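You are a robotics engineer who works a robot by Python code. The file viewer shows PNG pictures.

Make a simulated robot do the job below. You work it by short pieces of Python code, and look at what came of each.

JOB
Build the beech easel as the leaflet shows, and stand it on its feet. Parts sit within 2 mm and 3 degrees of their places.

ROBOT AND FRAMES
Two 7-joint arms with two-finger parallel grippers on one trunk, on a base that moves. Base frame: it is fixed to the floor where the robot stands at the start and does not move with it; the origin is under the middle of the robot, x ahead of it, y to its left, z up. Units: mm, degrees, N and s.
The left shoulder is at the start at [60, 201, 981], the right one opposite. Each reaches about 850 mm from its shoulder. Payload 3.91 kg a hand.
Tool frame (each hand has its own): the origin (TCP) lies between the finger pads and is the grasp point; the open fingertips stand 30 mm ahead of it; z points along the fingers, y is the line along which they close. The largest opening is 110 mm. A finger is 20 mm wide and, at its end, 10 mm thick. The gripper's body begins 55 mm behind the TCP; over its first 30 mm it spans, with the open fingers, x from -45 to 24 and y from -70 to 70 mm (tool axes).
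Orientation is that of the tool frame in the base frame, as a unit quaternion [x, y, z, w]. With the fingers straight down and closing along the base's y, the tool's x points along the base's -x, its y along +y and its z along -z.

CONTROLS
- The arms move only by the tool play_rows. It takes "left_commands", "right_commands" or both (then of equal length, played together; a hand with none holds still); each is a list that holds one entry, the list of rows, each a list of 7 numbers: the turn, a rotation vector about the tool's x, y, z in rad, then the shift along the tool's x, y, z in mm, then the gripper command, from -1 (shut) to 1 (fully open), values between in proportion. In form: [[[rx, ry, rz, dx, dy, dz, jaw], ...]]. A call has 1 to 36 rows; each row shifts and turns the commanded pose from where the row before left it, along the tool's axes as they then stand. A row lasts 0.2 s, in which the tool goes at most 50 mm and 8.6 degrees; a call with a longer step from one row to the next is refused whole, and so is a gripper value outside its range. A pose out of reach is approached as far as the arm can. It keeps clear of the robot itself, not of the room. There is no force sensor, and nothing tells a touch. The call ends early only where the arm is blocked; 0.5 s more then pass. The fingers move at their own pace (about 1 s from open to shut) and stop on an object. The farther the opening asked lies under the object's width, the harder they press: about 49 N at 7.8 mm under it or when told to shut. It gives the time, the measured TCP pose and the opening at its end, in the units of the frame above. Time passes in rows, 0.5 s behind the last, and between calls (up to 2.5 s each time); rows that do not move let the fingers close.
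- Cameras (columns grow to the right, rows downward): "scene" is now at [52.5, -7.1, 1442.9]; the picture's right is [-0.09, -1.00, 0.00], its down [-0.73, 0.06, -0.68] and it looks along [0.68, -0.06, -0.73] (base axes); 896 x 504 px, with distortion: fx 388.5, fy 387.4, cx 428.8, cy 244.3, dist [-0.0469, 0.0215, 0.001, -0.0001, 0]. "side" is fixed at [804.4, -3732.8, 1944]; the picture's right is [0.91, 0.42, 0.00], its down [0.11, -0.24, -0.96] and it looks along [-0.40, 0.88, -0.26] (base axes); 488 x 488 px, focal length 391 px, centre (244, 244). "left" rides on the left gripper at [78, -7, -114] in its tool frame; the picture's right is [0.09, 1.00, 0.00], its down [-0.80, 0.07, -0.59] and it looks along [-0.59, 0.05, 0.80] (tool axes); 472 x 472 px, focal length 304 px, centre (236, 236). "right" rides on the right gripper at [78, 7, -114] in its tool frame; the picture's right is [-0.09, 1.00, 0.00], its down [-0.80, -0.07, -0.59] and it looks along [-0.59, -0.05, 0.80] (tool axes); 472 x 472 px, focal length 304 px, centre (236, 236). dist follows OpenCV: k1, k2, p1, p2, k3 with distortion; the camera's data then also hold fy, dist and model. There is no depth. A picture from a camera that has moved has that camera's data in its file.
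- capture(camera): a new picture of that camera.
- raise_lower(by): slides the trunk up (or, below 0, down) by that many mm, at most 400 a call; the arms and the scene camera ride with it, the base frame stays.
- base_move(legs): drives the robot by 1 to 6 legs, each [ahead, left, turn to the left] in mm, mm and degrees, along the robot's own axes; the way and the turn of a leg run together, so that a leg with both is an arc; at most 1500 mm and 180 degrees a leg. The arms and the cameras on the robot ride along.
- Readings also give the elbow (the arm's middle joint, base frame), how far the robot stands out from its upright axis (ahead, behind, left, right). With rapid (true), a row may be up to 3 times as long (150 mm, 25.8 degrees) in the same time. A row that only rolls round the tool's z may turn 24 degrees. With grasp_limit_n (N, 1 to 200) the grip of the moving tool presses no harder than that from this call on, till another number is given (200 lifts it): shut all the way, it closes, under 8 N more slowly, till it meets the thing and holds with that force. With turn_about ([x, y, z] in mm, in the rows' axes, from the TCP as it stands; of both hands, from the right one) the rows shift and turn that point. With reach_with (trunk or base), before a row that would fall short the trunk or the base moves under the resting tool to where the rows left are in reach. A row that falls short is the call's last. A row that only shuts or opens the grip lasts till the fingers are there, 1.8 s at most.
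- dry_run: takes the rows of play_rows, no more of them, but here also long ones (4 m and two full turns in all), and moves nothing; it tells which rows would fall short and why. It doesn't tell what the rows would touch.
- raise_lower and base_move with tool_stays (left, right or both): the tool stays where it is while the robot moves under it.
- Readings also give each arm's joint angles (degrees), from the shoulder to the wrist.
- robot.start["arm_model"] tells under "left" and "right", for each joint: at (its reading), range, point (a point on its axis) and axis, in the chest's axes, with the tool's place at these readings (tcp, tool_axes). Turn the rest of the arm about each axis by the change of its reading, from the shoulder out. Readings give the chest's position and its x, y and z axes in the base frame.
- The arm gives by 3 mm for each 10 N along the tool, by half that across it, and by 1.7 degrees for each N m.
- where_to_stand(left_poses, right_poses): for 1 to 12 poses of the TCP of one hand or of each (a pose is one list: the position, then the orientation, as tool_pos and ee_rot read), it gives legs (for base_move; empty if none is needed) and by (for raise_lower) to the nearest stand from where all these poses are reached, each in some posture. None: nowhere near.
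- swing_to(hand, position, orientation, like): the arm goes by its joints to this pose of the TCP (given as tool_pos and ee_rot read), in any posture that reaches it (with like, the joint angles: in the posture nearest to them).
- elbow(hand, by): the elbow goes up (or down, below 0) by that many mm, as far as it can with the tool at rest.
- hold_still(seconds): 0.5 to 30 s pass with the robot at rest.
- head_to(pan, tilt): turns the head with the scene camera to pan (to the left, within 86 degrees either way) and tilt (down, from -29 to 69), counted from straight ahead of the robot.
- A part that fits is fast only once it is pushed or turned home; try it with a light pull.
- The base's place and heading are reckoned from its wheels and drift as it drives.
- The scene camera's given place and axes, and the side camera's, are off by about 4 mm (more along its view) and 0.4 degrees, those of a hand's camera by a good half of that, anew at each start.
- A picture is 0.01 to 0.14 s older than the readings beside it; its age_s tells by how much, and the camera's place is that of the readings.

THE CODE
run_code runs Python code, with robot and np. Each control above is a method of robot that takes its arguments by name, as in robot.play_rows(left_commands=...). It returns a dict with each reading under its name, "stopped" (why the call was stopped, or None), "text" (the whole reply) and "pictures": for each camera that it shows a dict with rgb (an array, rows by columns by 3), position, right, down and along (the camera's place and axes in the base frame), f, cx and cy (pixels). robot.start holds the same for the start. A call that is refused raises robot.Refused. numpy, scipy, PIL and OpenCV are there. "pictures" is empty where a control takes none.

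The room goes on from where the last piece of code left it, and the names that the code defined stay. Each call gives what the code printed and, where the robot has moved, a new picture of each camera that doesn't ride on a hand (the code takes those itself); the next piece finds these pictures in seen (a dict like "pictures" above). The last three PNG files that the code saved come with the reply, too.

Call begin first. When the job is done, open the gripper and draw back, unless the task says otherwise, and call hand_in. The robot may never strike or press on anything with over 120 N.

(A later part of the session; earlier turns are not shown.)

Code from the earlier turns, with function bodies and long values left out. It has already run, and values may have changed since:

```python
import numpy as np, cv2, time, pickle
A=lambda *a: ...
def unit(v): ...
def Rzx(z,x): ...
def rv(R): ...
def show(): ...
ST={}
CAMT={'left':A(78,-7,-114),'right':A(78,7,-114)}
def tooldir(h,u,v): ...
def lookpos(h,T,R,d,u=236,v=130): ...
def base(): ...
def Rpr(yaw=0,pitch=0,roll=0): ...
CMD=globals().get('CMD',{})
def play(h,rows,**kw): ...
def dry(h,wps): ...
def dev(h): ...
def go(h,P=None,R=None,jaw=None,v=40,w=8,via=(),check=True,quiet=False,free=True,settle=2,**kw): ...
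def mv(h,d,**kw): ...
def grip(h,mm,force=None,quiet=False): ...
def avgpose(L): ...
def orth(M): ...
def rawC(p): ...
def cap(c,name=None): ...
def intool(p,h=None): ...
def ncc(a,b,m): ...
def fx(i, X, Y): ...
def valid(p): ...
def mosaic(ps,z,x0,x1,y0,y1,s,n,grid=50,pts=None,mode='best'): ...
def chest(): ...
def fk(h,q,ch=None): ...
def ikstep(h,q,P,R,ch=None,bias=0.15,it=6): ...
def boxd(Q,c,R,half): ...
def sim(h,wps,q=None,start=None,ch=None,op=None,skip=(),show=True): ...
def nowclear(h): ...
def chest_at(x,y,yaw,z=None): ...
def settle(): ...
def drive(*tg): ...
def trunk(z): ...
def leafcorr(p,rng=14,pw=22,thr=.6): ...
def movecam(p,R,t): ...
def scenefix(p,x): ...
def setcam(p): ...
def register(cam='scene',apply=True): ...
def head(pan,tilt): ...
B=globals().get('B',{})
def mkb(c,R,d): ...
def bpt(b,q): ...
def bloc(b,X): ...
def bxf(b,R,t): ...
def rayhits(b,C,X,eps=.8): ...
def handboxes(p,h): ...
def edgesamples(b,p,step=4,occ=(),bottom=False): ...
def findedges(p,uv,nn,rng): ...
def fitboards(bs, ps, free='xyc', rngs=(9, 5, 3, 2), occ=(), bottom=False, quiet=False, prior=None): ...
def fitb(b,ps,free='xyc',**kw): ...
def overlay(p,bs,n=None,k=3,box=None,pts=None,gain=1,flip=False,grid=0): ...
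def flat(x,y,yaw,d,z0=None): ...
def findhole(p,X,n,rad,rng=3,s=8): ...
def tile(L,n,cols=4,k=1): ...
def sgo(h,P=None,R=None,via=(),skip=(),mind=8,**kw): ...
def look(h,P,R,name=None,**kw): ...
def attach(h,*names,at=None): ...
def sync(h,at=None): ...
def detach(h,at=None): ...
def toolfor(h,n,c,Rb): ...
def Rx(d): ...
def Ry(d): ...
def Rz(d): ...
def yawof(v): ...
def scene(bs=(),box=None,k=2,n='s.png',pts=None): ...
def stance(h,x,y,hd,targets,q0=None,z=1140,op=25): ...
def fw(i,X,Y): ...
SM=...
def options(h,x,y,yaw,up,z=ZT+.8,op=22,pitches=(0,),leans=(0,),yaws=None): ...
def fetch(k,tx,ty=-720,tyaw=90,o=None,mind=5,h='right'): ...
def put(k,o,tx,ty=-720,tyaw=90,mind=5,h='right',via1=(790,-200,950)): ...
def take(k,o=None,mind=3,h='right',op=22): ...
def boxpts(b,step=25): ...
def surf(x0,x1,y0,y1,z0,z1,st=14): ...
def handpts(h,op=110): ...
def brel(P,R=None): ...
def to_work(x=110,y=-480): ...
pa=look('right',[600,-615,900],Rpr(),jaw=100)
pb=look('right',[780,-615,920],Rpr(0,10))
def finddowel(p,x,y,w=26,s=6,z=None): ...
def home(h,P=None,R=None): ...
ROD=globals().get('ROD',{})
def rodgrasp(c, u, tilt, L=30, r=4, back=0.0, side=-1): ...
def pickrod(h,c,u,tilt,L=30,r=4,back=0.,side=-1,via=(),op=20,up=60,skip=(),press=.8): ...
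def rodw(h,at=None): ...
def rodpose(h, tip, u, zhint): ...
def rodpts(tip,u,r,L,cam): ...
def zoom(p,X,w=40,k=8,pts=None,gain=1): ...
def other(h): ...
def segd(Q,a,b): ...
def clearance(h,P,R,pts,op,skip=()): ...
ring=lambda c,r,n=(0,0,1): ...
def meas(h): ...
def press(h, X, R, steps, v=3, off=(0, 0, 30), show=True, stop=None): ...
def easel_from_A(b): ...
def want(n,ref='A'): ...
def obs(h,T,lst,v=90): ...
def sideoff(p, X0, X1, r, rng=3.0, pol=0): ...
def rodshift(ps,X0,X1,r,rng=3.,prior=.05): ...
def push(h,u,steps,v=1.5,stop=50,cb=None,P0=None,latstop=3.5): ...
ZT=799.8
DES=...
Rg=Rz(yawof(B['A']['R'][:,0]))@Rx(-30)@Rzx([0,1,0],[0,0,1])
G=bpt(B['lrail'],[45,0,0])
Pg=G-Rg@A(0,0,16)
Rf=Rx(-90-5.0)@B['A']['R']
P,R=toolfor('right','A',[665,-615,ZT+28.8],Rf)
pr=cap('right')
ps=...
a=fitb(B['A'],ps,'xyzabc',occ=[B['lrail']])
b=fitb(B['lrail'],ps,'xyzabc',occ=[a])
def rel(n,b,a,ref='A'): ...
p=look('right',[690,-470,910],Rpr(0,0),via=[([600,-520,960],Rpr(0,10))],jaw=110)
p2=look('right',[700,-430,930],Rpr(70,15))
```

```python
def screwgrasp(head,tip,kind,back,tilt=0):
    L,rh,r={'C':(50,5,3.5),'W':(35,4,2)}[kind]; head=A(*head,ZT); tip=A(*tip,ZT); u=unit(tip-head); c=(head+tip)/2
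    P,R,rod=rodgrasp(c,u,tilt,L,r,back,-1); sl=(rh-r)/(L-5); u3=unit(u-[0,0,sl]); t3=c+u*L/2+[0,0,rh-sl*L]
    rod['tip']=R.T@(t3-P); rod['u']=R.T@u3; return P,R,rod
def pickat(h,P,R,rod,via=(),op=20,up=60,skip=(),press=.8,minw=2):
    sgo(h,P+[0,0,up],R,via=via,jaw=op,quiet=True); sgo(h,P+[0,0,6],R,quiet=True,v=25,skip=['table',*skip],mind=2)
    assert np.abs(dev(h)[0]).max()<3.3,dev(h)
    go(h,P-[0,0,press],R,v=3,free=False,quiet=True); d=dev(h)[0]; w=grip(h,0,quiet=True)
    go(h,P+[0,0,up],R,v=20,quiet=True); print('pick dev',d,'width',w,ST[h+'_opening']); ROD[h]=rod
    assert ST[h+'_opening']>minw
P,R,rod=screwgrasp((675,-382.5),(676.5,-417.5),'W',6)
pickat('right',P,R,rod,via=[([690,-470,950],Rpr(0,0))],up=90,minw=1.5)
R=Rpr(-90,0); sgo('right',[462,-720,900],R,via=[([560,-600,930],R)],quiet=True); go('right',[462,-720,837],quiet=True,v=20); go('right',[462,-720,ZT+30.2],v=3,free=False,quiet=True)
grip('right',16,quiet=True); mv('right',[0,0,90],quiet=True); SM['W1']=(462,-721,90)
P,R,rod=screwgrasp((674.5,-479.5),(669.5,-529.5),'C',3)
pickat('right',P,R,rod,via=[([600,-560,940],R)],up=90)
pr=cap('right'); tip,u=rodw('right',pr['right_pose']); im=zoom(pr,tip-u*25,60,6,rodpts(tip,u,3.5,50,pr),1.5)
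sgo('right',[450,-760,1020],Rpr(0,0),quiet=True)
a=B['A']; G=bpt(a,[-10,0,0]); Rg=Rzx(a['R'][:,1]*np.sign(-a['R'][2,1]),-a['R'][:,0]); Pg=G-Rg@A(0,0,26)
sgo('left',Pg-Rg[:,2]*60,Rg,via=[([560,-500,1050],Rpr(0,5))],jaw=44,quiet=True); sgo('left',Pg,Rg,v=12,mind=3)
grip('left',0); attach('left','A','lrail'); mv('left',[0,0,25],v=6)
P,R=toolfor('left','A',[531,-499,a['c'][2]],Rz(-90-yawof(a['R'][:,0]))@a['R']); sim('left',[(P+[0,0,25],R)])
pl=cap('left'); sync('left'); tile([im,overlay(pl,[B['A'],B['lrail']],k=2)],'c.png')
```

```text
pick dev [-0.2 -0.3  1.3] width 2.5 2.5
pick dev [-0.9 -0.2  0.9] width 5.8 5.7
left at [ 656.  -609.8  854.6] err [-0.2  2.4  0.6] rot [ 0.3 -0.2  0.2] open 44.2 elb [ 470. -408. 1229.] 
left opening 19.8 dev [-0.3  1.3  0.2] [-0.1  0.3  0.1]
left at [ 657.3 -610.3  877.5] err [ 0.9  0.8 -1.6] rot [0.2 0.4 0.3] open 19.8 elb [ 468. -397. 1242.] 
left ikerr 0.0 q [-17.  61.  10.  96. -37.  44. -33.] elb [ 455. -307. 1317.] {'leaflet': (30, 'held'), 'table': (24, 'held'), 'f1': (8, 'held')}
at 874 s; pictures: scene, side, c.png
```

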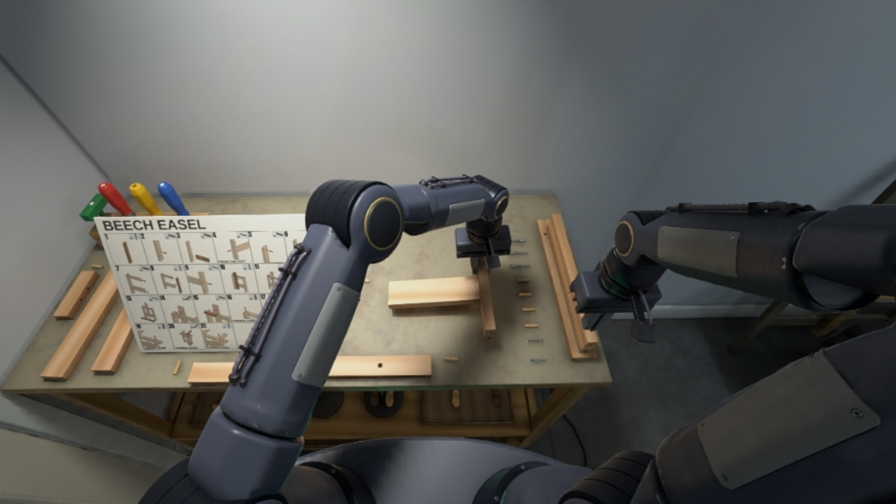

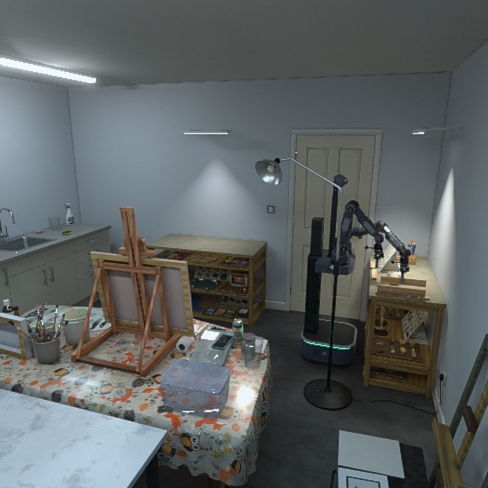

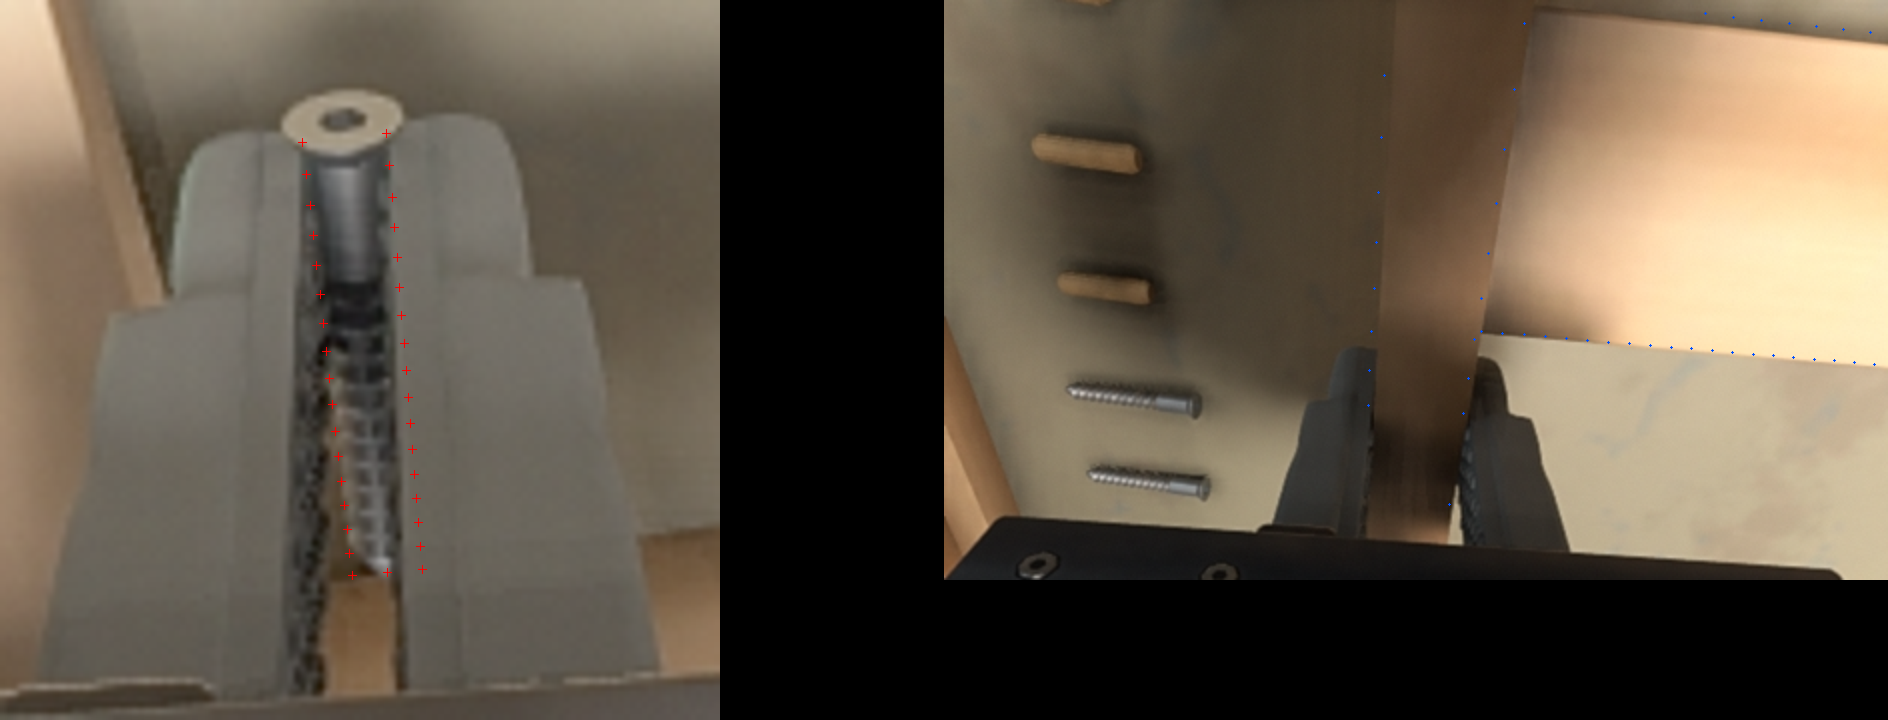

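```python
mv('left',[0,0,12],v=6,quiet=True)
sgo('left',P+[0,0,37],R,v=12,w=4,quiet=True); go('left',P+[0,0,5],R,v=5,quiet=True,free=False); go('left',P+[0,0,-1],R,v=1.5,free=False)
grip('left',44); detach('left'); mv('left',[0,0,75],v=20,quiet=True)
ps=[look('left',[600,-470,960],Rpr(-40,0),jaw=110),look('left',[480,-440,930],Rpr(-45,35)),look('left',[505,-470,900],Rpr(-20,40))]
B['A']=a=fitb(B['A'],ps,'xyzabc',occ=[B['lrail']]); B['lrail']=b=fitb(B['lrail'],ps,'xyzabc',occ=[a]); rel('lrail',b,a)
hs=[findhole(q,bpt(a,[-45,0,10]),a['R'][:,2],5,4) for q in ps[1:]]; print([(bloc(a,x[0]).round(1),x[1]) for x in hs])
tile([overlay(q,[a,b],k=2,flip=True) for q in ps]+[np.hstack([x[3] for x in hs])],'c.png',2)
```

```text
left at [ 534.7 -488.3  852.6] err [ 0.3  0.9 -0.5] rot [ 0.2  0.  -0. ] open 19.8 elb [ 473. -290. 1282.] 
left opening 43.8 dev [-1.   0.5 -1.3] [ 0.2 -0.1 -0.4]
fit xyzabc [ 2.78 -0.11  0.17 -0.03 -1.2  -0.03] n 170 inl 0.98 c [ 533.8 -499.1  827.3] d [339.4  56.   20. ] ax [-0.001 -1.    -0.001]
fit xyzabc [ 1.98 -0.37  0.85 -0.08  0.08 -0.25] n 225 inl 0.93 c [ 640.7 -437.7  819.2] d [198.7  59.5  19. ] ax [-0.996  0.003  0.091]
lrail off (easel XYZ) [-2.1 -0.8 -1.5] turn [ 0.37 -0.13 -1.33]
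[(array([-45.4,  -0.3,  10. ]), np.float64(5.000000000000001)), (array([-45.5,  -0.4,  10. ]), np.float64(5.200000000000001))]
at 891 s; pictures: scene, side, c.png
```

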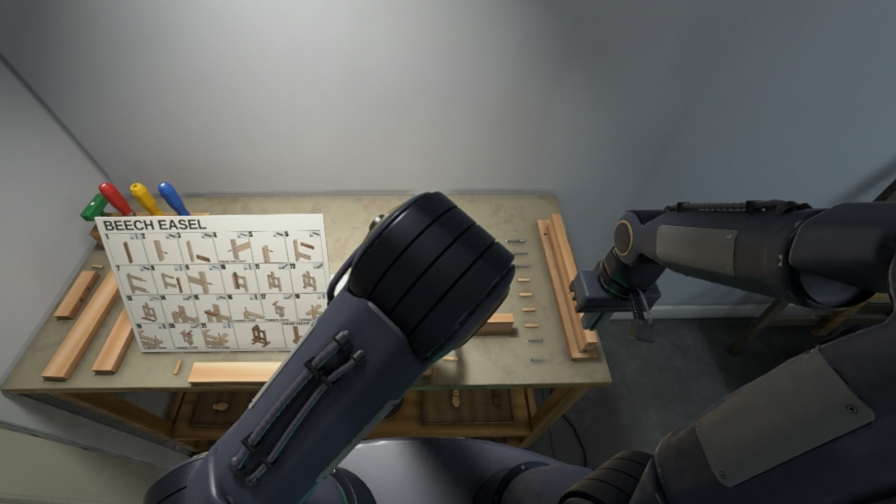

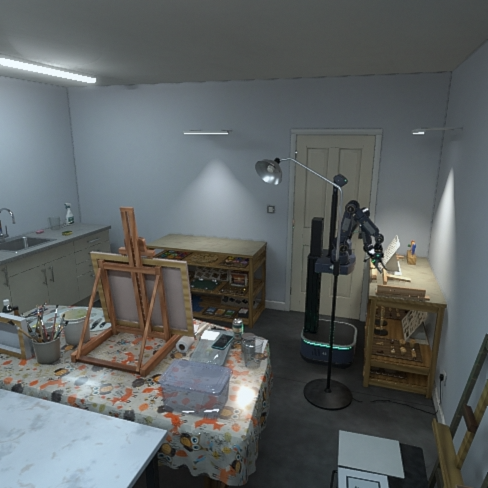

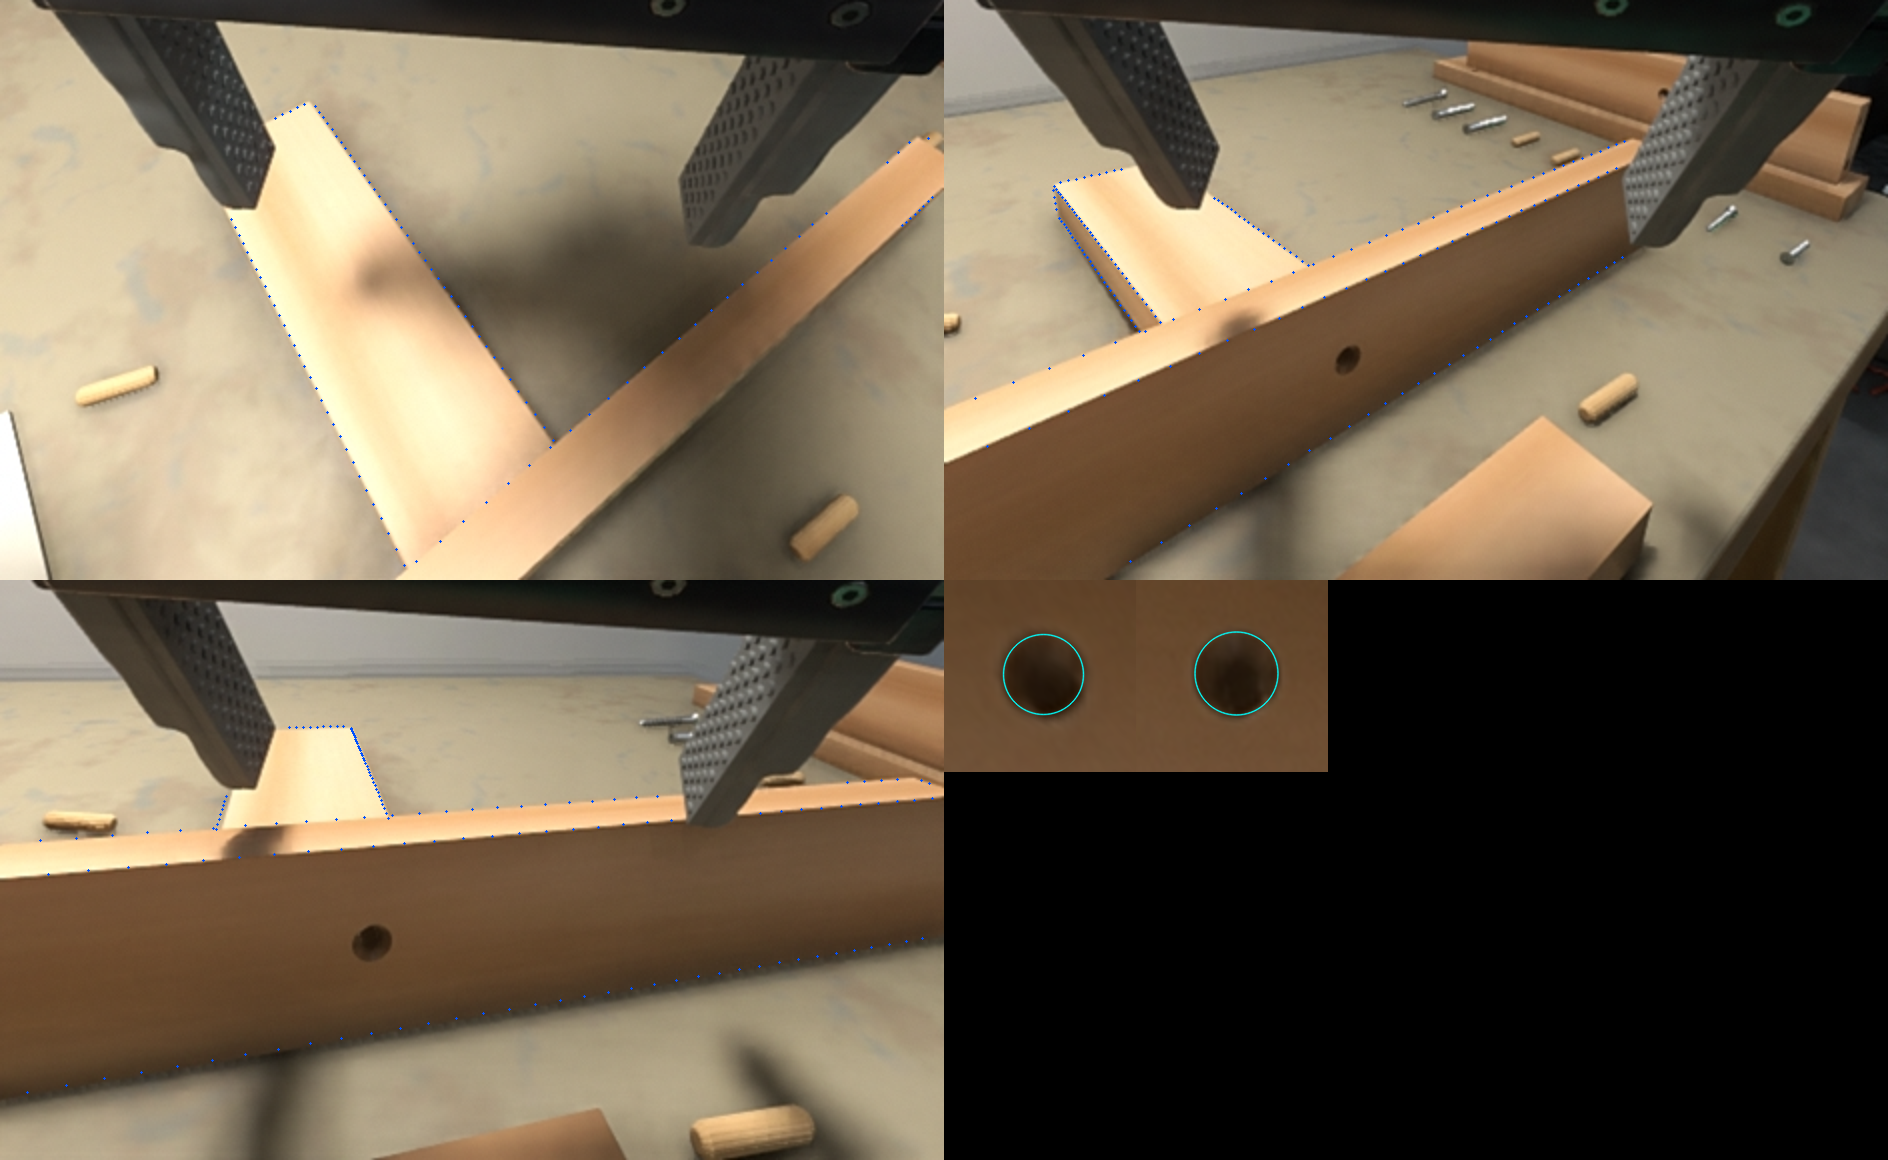

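```python
H=bpt(a,[-45.4,-.3,10]); U=-b['R'][:,0]
sgo('left',[440,-330,1000],Rpr(-60,40),jaw=4,quiet=True)
P,R=rodpose('right',H-U*4,U,[0,0,-1])
sgo('right',P+[-20,0,80],R,quiet=True); sgo('right',P,R,v=15,via=[(P-U*10,R)],mind=4)
pl=obs('left',H-U*12,[(-65,42,235)],v=70)[0]; pr=cap('right'); tip,u=rodw('right',pl['right_pose'])
d=rodshift([pl],tip-u*24,tip-u*6,3.4)
hs=findhole(pl,H,-U,5,3); print(hs[0]-H)
tile([zoom(q,H-U*12,40,9,np.vstack([rodpts(tip,u,3.5,27,q),ring(H,5,U)]),1.5) for q in(pl,pr)],'c.png')
```

```text
right at [ 484.4 -453.5  856.9] err [-0.   0.1  0.1] rot [ 0.1 -0.   0. ] open 5.8 elb [ 386. -534. 1344.] 
Traceback (most recent call last):
  File "code80", line 6, in <module>
    pl=obs('left',H-U*12,[(-65,42,235)],v=70)[0]; pr=cap('right'); tip,u=rodw('right',pl['right_pose'])
       ~~~^^^^^^^^^^^^^^^^^^^^^^^^^^^^^^^^^^^
  File "code67", line 20, in obs
    sgo(h,Po,Ro,quiet=True,via=[(P0-R0[:,2]*70+[0,0,30],R0),(Po-Ro[:,2]*70+[0,0,30],Ro)])
    ~~~^^^^^^^^^^^^^^^^^^^^^^^^^^^^^^^^^^^^^^^^^^^^^^^^^^^^^^^^^^^^^^^^^^^^^^^^^^^^^^^^^^
RuntimeError: too near {'ohand': (-36, 'hand')}
at 898 s; pictures: scene, side
```

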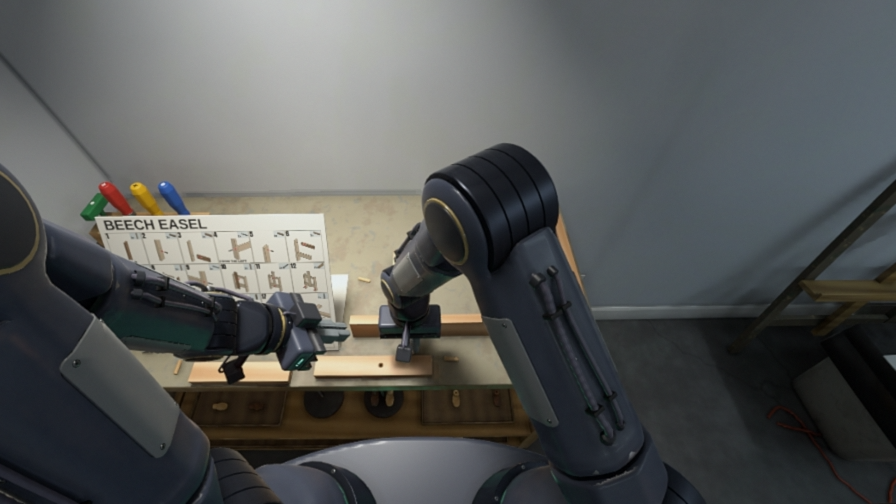

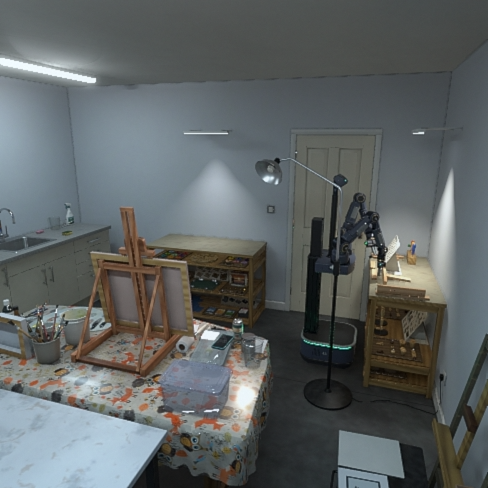

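```python
lib13=r'''
def viewpose(h,T,az,el,d,roll,u,v):
    dirw=Rz(az)@A(np.cos(np.radians(el)),0,-np.sin(np.radians(el))); t=tooldir(h,u,v)
    R=Rzx(dirw,[0,0,-1] if el<85 else -Rz(az)@A(1,0,0))@Rz(roll)@Rzx(t,[1,0,0]).T
    return lookpos(h,T,R,d,u,v),R
def view(h,T,azs,els,ds=(190,220,250,290),rolls=(0,),uvs=((236,60),(236,130),(130,70),(340,70)),mind=15,occl=True,skip=(),quiet=True):
    T=A(T); g=other(h); op=ST[h+'_opening']; P0,R0=CMD[h]; q0=A(ST[h+'_joint angles']); cands=[]
    for d in ds:
        for az in azs:
            for el in els:
                for ro in rolls:
                    for u,v in uvs: cands.append((d+abs(az-azs[0])*.8+abs(el-els[0])*.8+abs(ro-rolls[0])*.15+abs(u-236)*.05,d,az,el,ro,u,v))
    oc=handboxes({'cam':'x',g+'_pose':CMD[g],g+'_open':ST[g+'_opening']},g)[4:]+[b for k,b in B.items() if k not in skip]; n=0
    for _,d,az,el,ro,u,v in sorted(cands):
        P,R=viewpose(h,T,az,el,d,ro,u,v); C=P+R@CAMT[h]
        if occl and any(rayhits(o,C,(T+unit(C-T)*8)[None])[0] for o in oc): continue
        far=np.array([P-R[:,2]*205]*7); far[:5]+=[0,0,1500]; far[5]+=[0,0,1500]
        if min(x[0] for x in clearance(h,P,R,far,op).values())<mind: continue
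        n+=1
        if n>25: break
        for via in([],[(P0-R0[:,2]*60+[0,0,40],R0),(P-R[:,2]*60+[0,0,40],R)]):
            q,e,near=sim(h,via+[(P,R)],show=False)
            if e<1 and min([x[0] for x in near.values()]+[99])>=min(mind-5,min([x[0] for x in nowclear(h).values()]+[99])-2) and 'every row' in dry(h,via+[(P,R)])['text']:
                go(h,P,R,via=via,quiet=True,check=False); print('view',h,'d',d,'az',az,'el',el,'roll',ro,(u,v),{k:x for k,x in nowclear(h).items() if x[0]<25}); return cap(h)
    raise RuntimeError('no view')
'''
open('lib13.py','w').write(lib13); exec(lib13)
pl=view('left',H-U*10,(-65,-55,-45),(20,30),rolls=(0,-60,60,-90,90)); pr=cap('right'); tip,u=rodw('right',pl['right_pose'])
d=rodshift([pl],tip-u*24,tip-u*6,3.4)
hs=findhole(pl,H,-U,5,3); print(hs[0]-H)
tile([zoom(q,H-U*12,40,9,np.vstack([rodpts(tip,u,3.5,27,q),ring(H,5,U)]),1.5) for q in(pl,pr)],'c.png')
```

```text
view left d 250 az -65 el 20 roll 60 (340, 70) {}
rod offs [-0.95] -> [ 0.08 -0.32  0.89]
[ 0.026 -3.     0.373]
at 901 s; pictures: scene, side, c.png
```

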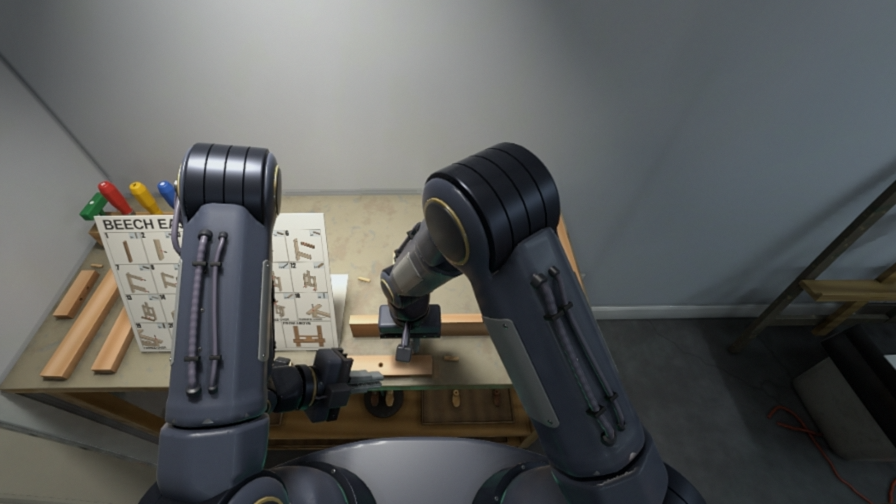

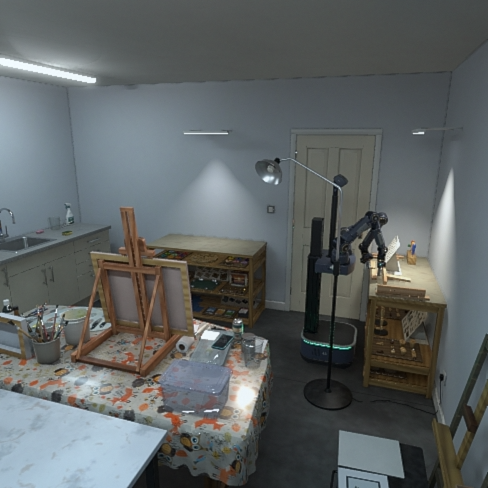

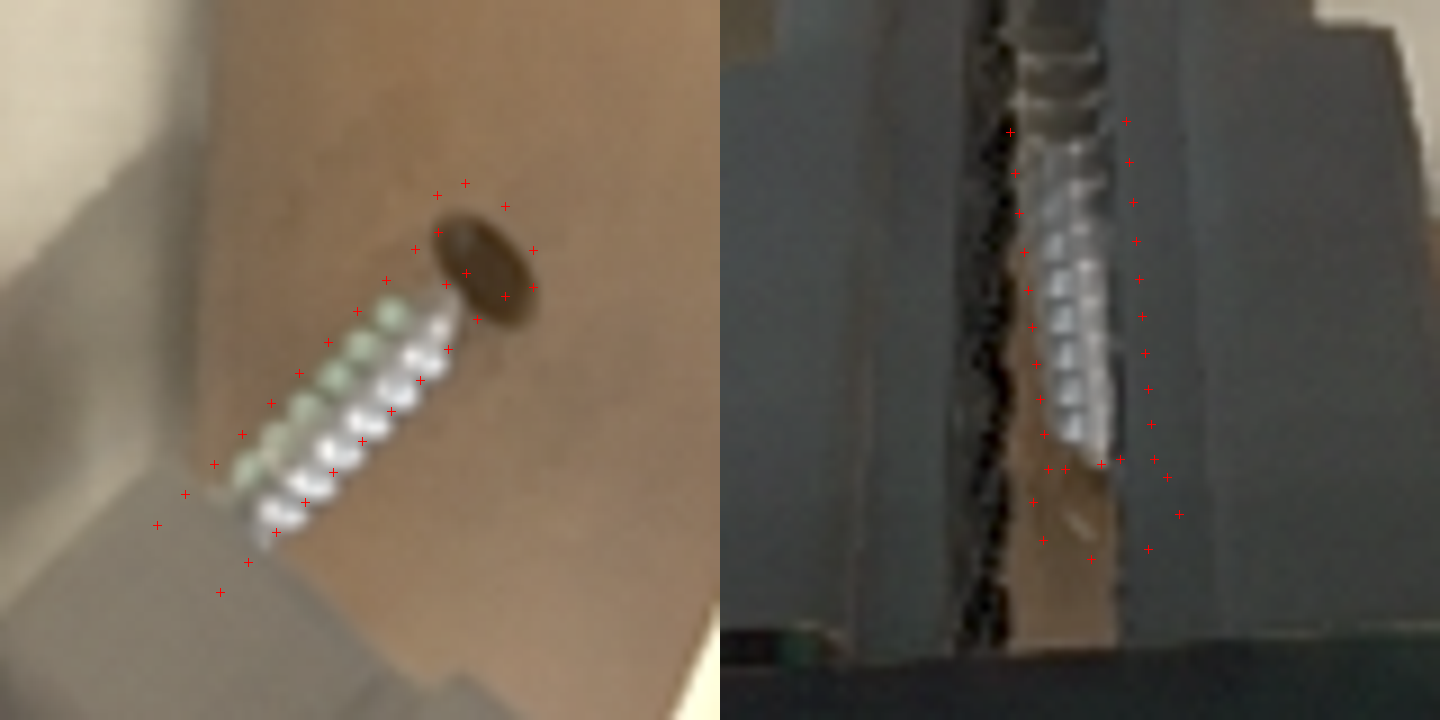

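```python
out=[]; P0=CMD['right'][0].copy()
def cb(): out.append(zoom(cap('left'),H-U*5,50,4,ring(H,5,U),1.5))
push('right',U,[8,14,20,24,26,28],stop=10,cb=cb)
tile(out,'c.png',3)
```

```text
cmd 8.0 went 8.0 F~0 lat [0.  1.  0.1] rot [ 0.1 -0.1  0.1] 5.8
cmd 14.0 went 13.0 F~7 lat [ 0.1 -0.8  1.3] rot [ 0.1 -0.1  0.1] 5.8
cmd 20.0 went 18.9 F~7 lat [ 0.1 -0.2  0.7] rot [ 0.1 -0.1 -0. ] 5.8
cmd 24.0 went 23.1 F~6 lat [0.1 0.4 0.8] rot [ 0.1 -0.2  0.1] 5.8
cmd 26.0 went 24.3 F~11 lat [0.1 0.3 1.6] rot [ 0.1 -0.2  0. ] 5.8
at 907 s; pictures: scene, side, c.png
```

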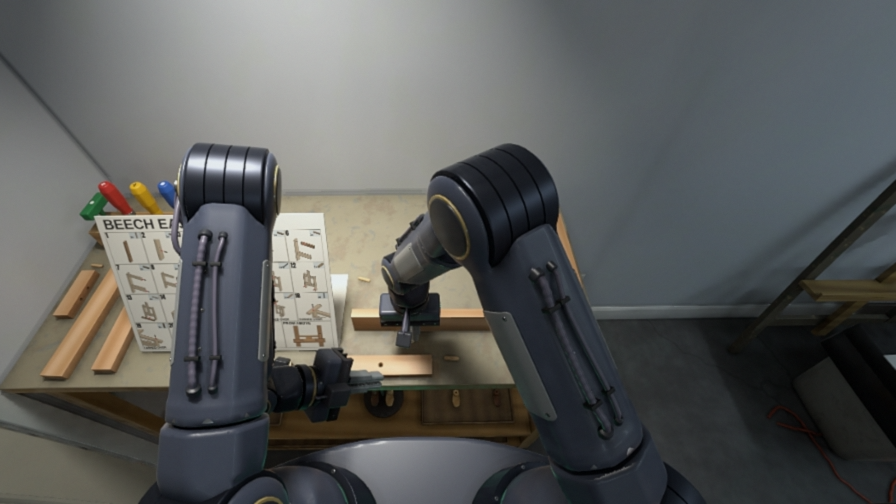

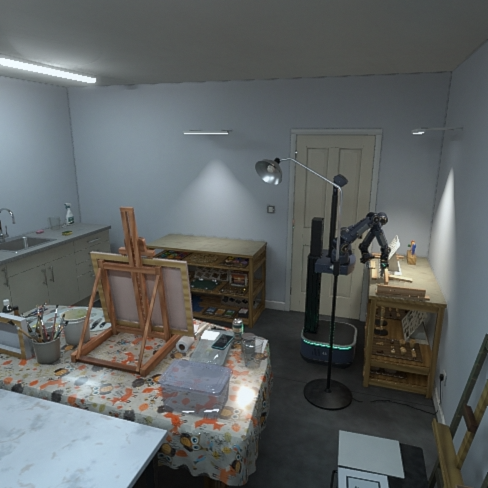

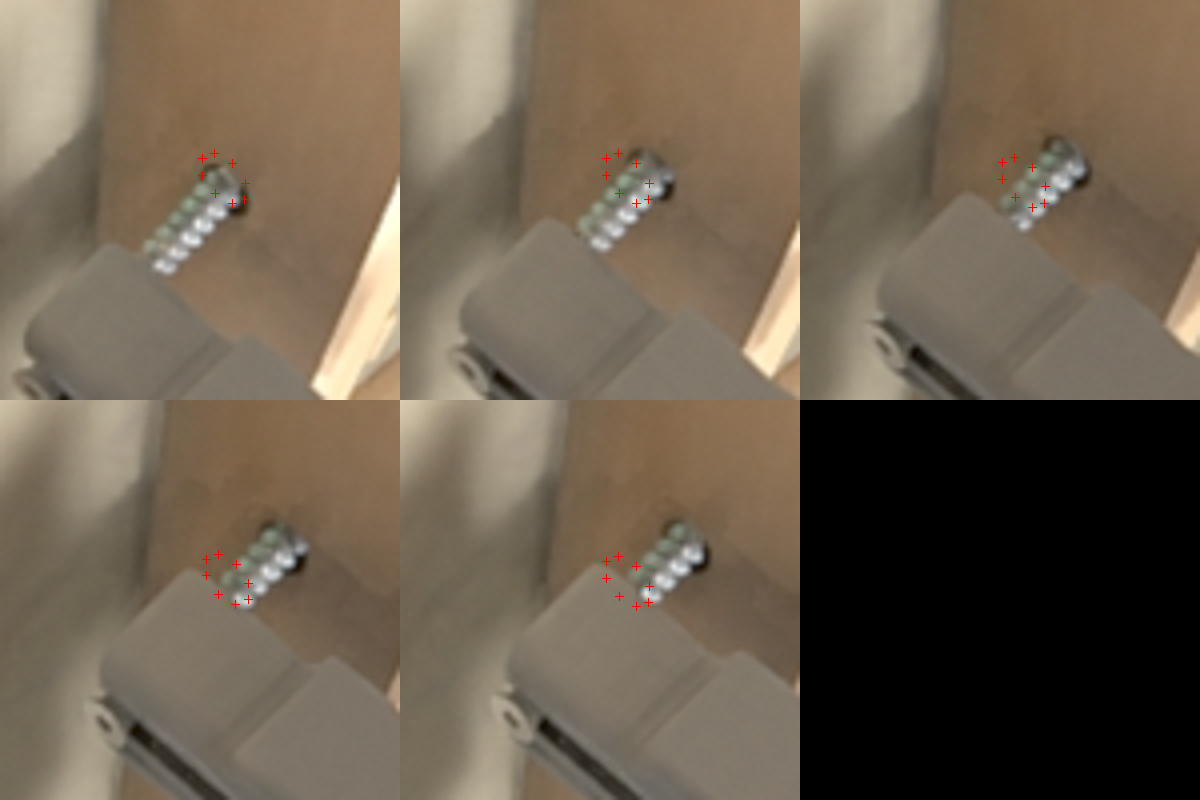

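```python
Pm,Rm=meas('right'); go('right',Pm+[0,0,.4],v=1,free=False)
pl=cap('left'); bs=fitboards([bxf(B[n],np.eye(3),[13,0,0]) for n in('A','lrail')],[pl,cap('right')],'xyzc'); B['A'],B['lrail']=bs
H=bpt(B['A'],[-45.4,-.3,10]); print(H,rodw('right'))
out=[]; cb(); push('right',U,[3,6,9],stop=12,cb=cb)
tile(out,'c.png',4); overlay(pl,bs,'d.png',2)
```

```text
right at [ 508.4 -453.4  856.4] err [-0.4 -0.1 -0.2] rot [-0.  -0.2  0. ] open 5.8 elb [ 393. -536. 1337.] 
fit xyzc [-2.02  1.22  1.04 -1.16] n 58 inl 0.97 c [ 544.8 -497.9  828.3] d [339.4  56.   20. ] ax [-0.021 -1.    -0.001]
[ 535.71  -452.292  828.713] (array([ 544.178, -453.443,  827.838]), array([ 0.996, -0.002, -0.091]))
cmd 3.0 went 3.0 F~0 lat [-0.1 -0.3 -0.5] rot [ 0.  -0.1 -0. ] 5.8
cmd 6.0 went 5.9 F~0 lat [0.  0.1 0.5] rot [-0.  -0.2 -0. ] 5.8
cmd 9.0 went 8.7 F~2 lat [-0.  -0.3 -0.1] rot [ 0.  -0.   0.1] 5.8
at 911 s; pictures: scene, side, c.png, d.png
```

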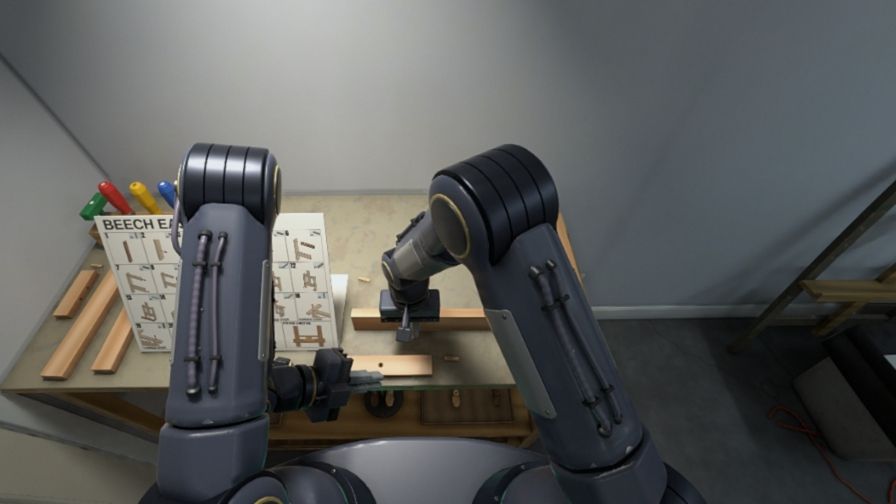

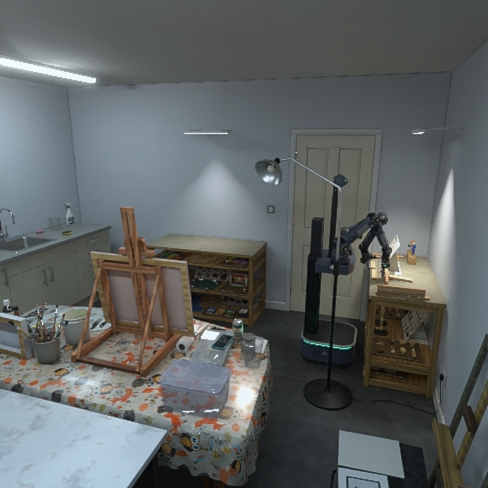

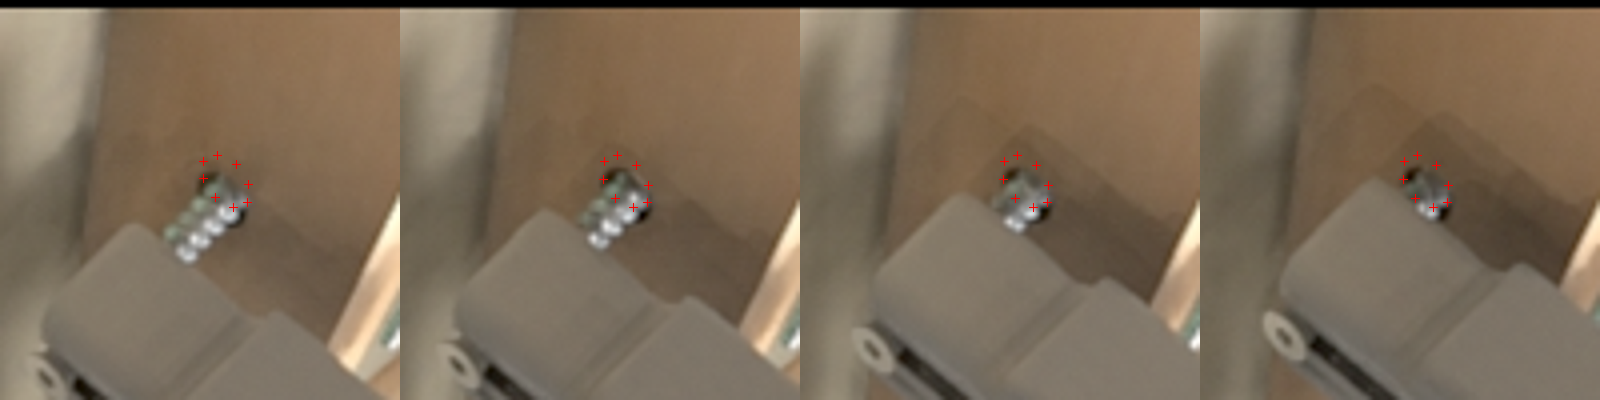

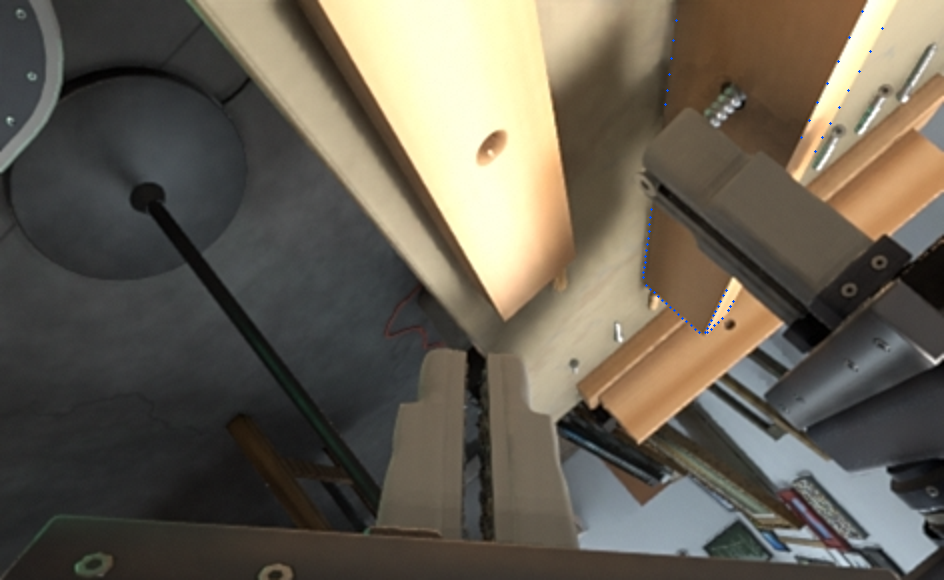

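```python
out=[]; push('right',U,[2,4,5.5],stop=12,cb=cb)
grip('right',24); cb(); mv('right',[-4,0,60],v=15,quiet=True); cb()
pr=look('right',[535,-453,900],Rpr(0,0),jaw=70)
pl=cap('left'); bs=fitboards([B['A'],B['lrail']],[pl,pr],'xyzc'); B['A'],B['lrail']=bs
H=bpt(B['A'],[-45.4,-.3,10]); U=-B['lrail']['R'][:,0]
tile(out,'c.png',5); tile([zoom(q,H-U*15,40,9,rodpts(H,U,3.5,30,q),1.5) for q in(pl,pr)],'d.png')
```

```text
cmd 2.0 went 1.6 F~3 lat [-0.1 -0.5 -0.7] rot [ 0.1 -0.1 -0. ] 5.8
cmd 4.0 went 4.4 F~-3 lat [0.1 0.6 0.6] rot [-0.  -0.2  0. ] 5.8
cmd 5.5 went 5.2 F~2 lat [-0.1 -0.  -0.7] rot [0.1 0.1 0.1] 5.8
right opening 23.4 dev [ 0.1  0.6 -1.3] [-0.   0.1  0.2]
fit xyzc [ 0.78 -1.14  0.39  0.2 ] n 153 inl 0.95 c [ 545.5 -499.   828.7] d [339.4  56.   20. ] ax [-0.017 -1.    -0.001]
at 918 s; pictures: scene, side, c.png, d.png
```

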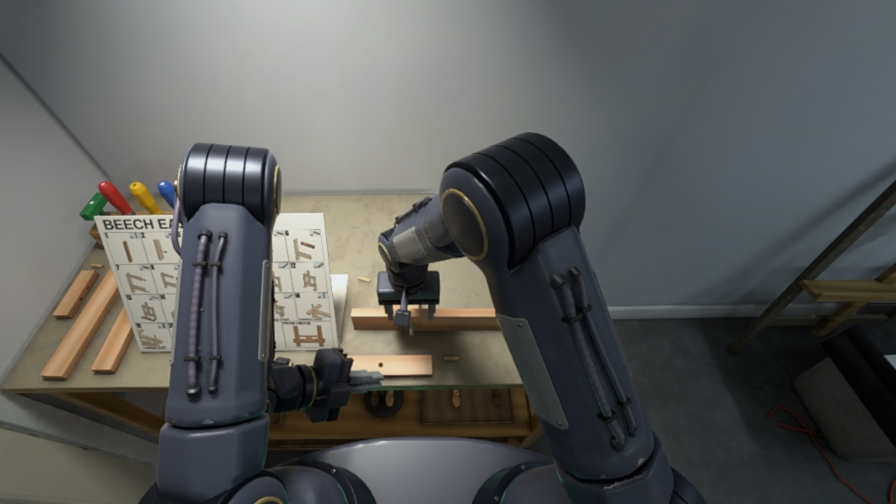

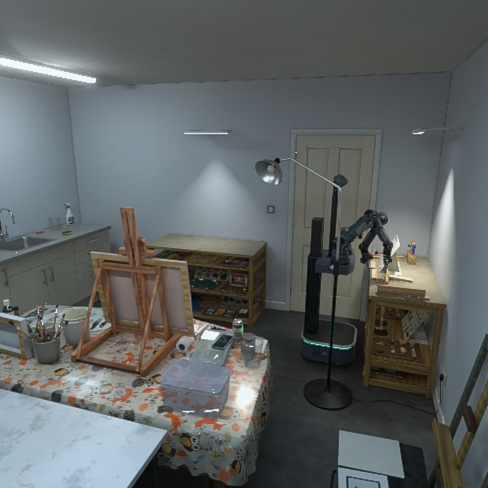

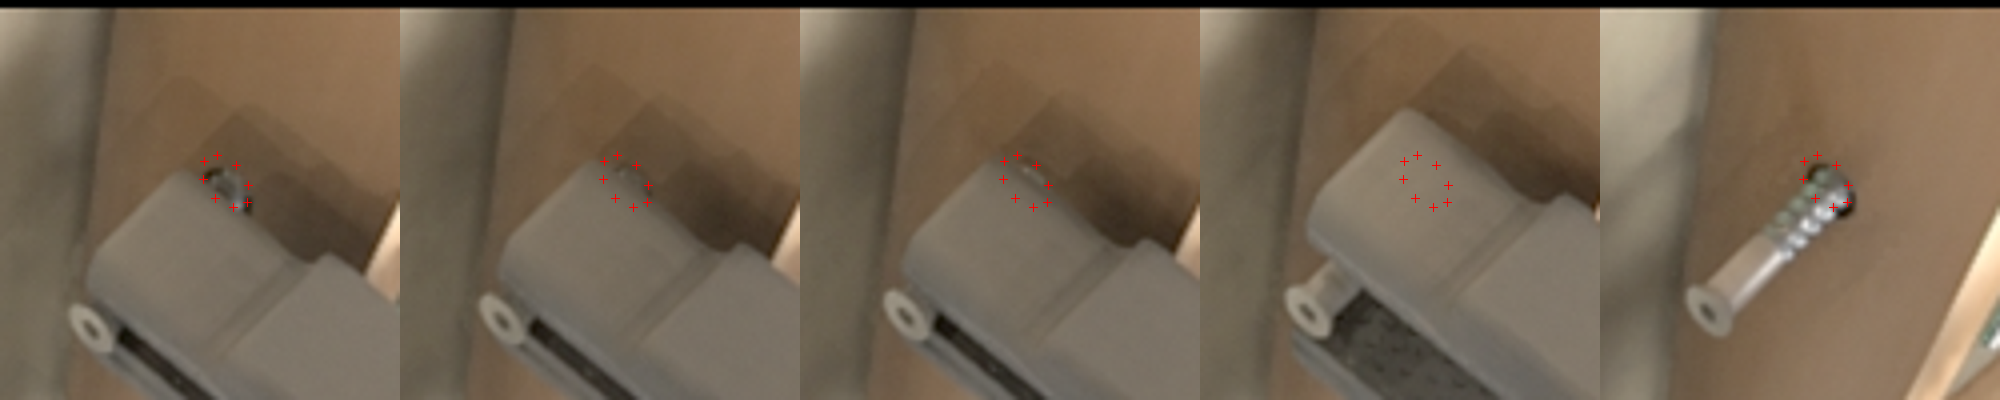

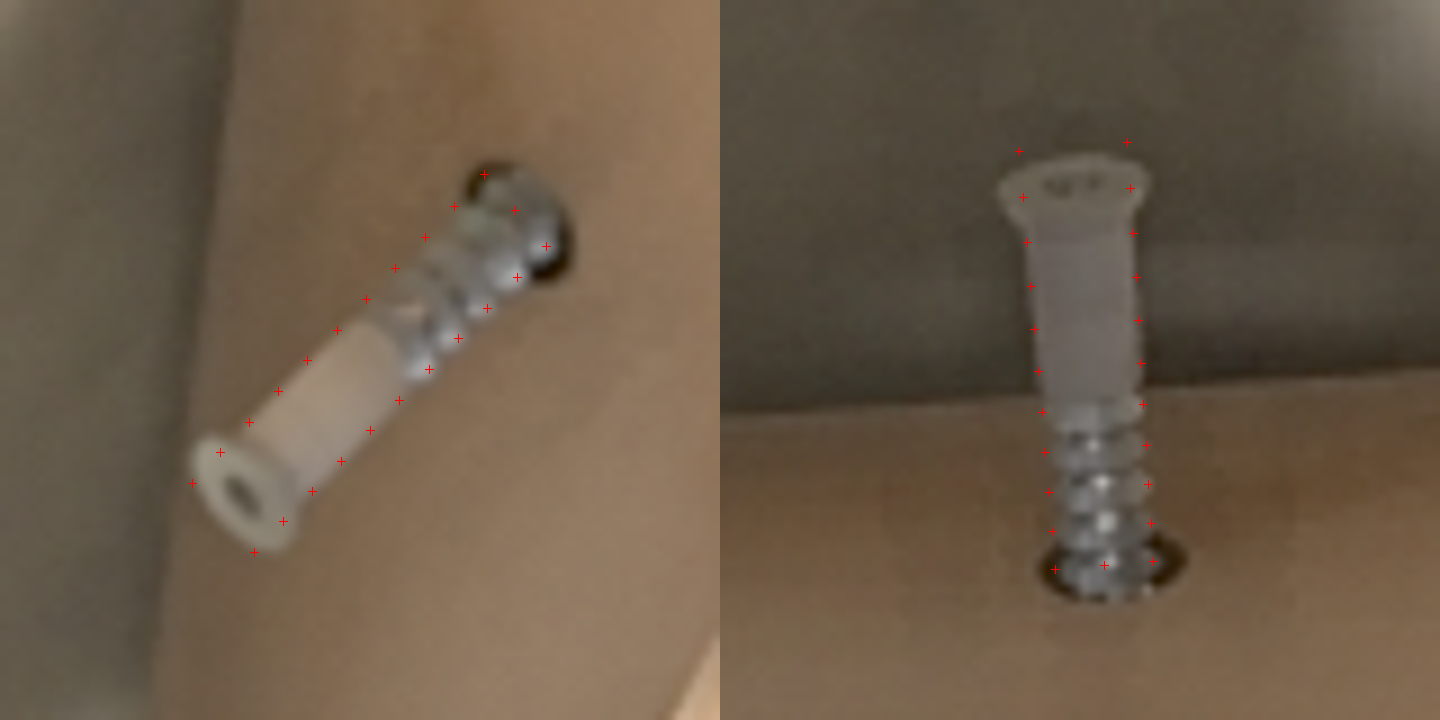

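```python
def to_side(y=-250):
    b,hd,_=base(); drive((min(b[0],95),-370,hd),(95,-370,75),(125,y,75)); head(-35,55); register()
mv('right',[0,0,100],quiet=True); sgo('right',[480,-720,1150],Rpr(0,10),quiet=True,jaw=80); 
sgo('left',[400,-330,1100],Rpr(-30,20),quiet=True,via=[(CMD['left'][0]+[0,20,80],None)]); home('left',*brel([330,200,1200],Rpr(0,10))); home('right',*brel([350,-240,1220],Rpr(0,10)))
to_side(); print(base())
pa=look('right',[790,60,1075],Rpr(90,5),via=[([740,0,1200],Rpr(80,10))],jaw=90)
pb=look('right',[770,95,1075],Rpr(0,5)); 
tile([zoom(q,A(798,92,975),90,4) for q in(pa,pb)],'c.png')
```

```text
Traceback (most recent call last):
  File "code85", line 5, in <module>
    sgo('left',[400,-330,1100],Rpr(-30,20),quiet=True,via=[(CMD['left'][0]+[0,20,80],None)]); home('left',*brel([330,200,1200],Rpr(0,10))); home('right',*brel([350,-240,1220],Rpr(0,10)))
    ~~~^^^^^^^^^^^^^^^^^^^^^^^^^^^^^^^^^^^^^^^^^^^^^^^^^^^^^^^^^^^^^^^^^^^^^^^^^^^^^^^^^^^^^
RuntimeError: left hand would fall short: row 1, 2 (row 1: joint 4 at its end (1 is at the shoulder); short by 51.0 mm and 59.0 degrees; another posture of the arm reaches the last pose; with reach_with the robot looks for a place from which the rows are in reach)
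at 922 s; pictures: scene, side
```

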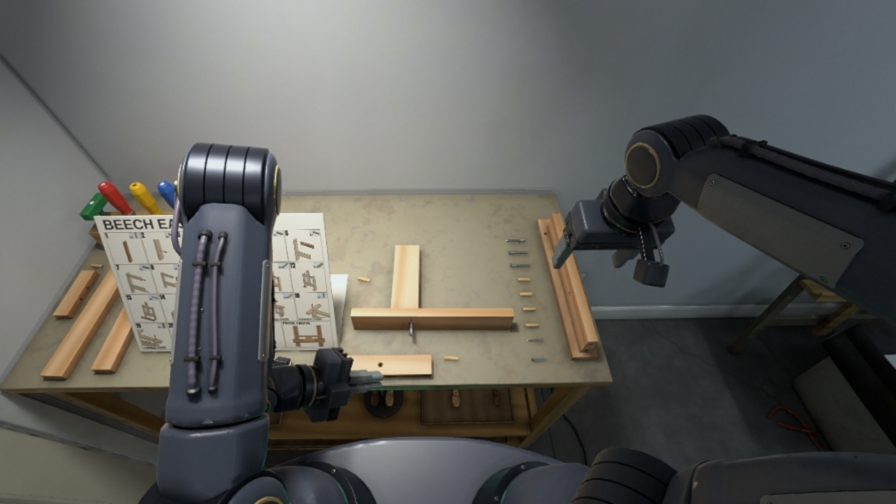

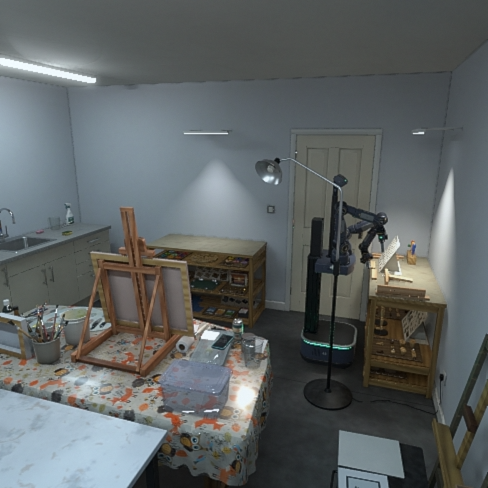

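```python
show()
sgo('left',[500,-380,1080],Rpr(-30,20),quiet=True,via=[(CMD['left'][0]+[60,-30,90],None)]); home('left',*brel([330,200,1200],Rpr(0,10))); home('right',*brel([350,-240,1220],Rpr(0,10)))
to_side(); print(base())
pa=look('right',[790,60,1075],Rpr(90,5),via=[([740,0,1200],Rpr(80,10))],jaw=90)
pb=look('right',[770,95,1075],Rpr(0,5)); 
tile([zoom(q,A(798,92,975),90,4) for q in(pa,pb)],'c.png')
```

```text
left [ 398.127 -374.817  883.2  ] z [ 0.274 -0.739 -0.616] x [ 0.664  0.608 -0.434] open 4.2 q [-8.9, 63.4, -37.6, 141.9, -69.9, -71.4, -77.5]
right [ 479.914 -720.662 1149.9  ] z [ 0.172 -0.002 -0.985] x [-0.985  0.001 -0.172] open 79.6 q [-43.7, -1.4, -34.5, 113.2, -24.8, 62.9, 16.7]
left home None [-15.0, -8.8, 5.9, 113.6, -22.4, 73.7, 25.1]
right home None [-11.0, -7.8, 3.1, 106.8, -21.7, 76.6, 16.2]
base (array([ 127. , -246.4]), np.float64(74.89), 1130.0)
register n 215 shift [-2.2  -3.3   0.97] med res 0.23
(array([ 124.8, -249.7]), np.float64(75.86), 1130.0)
at 947 s; pictures: scene, side, c.png
```

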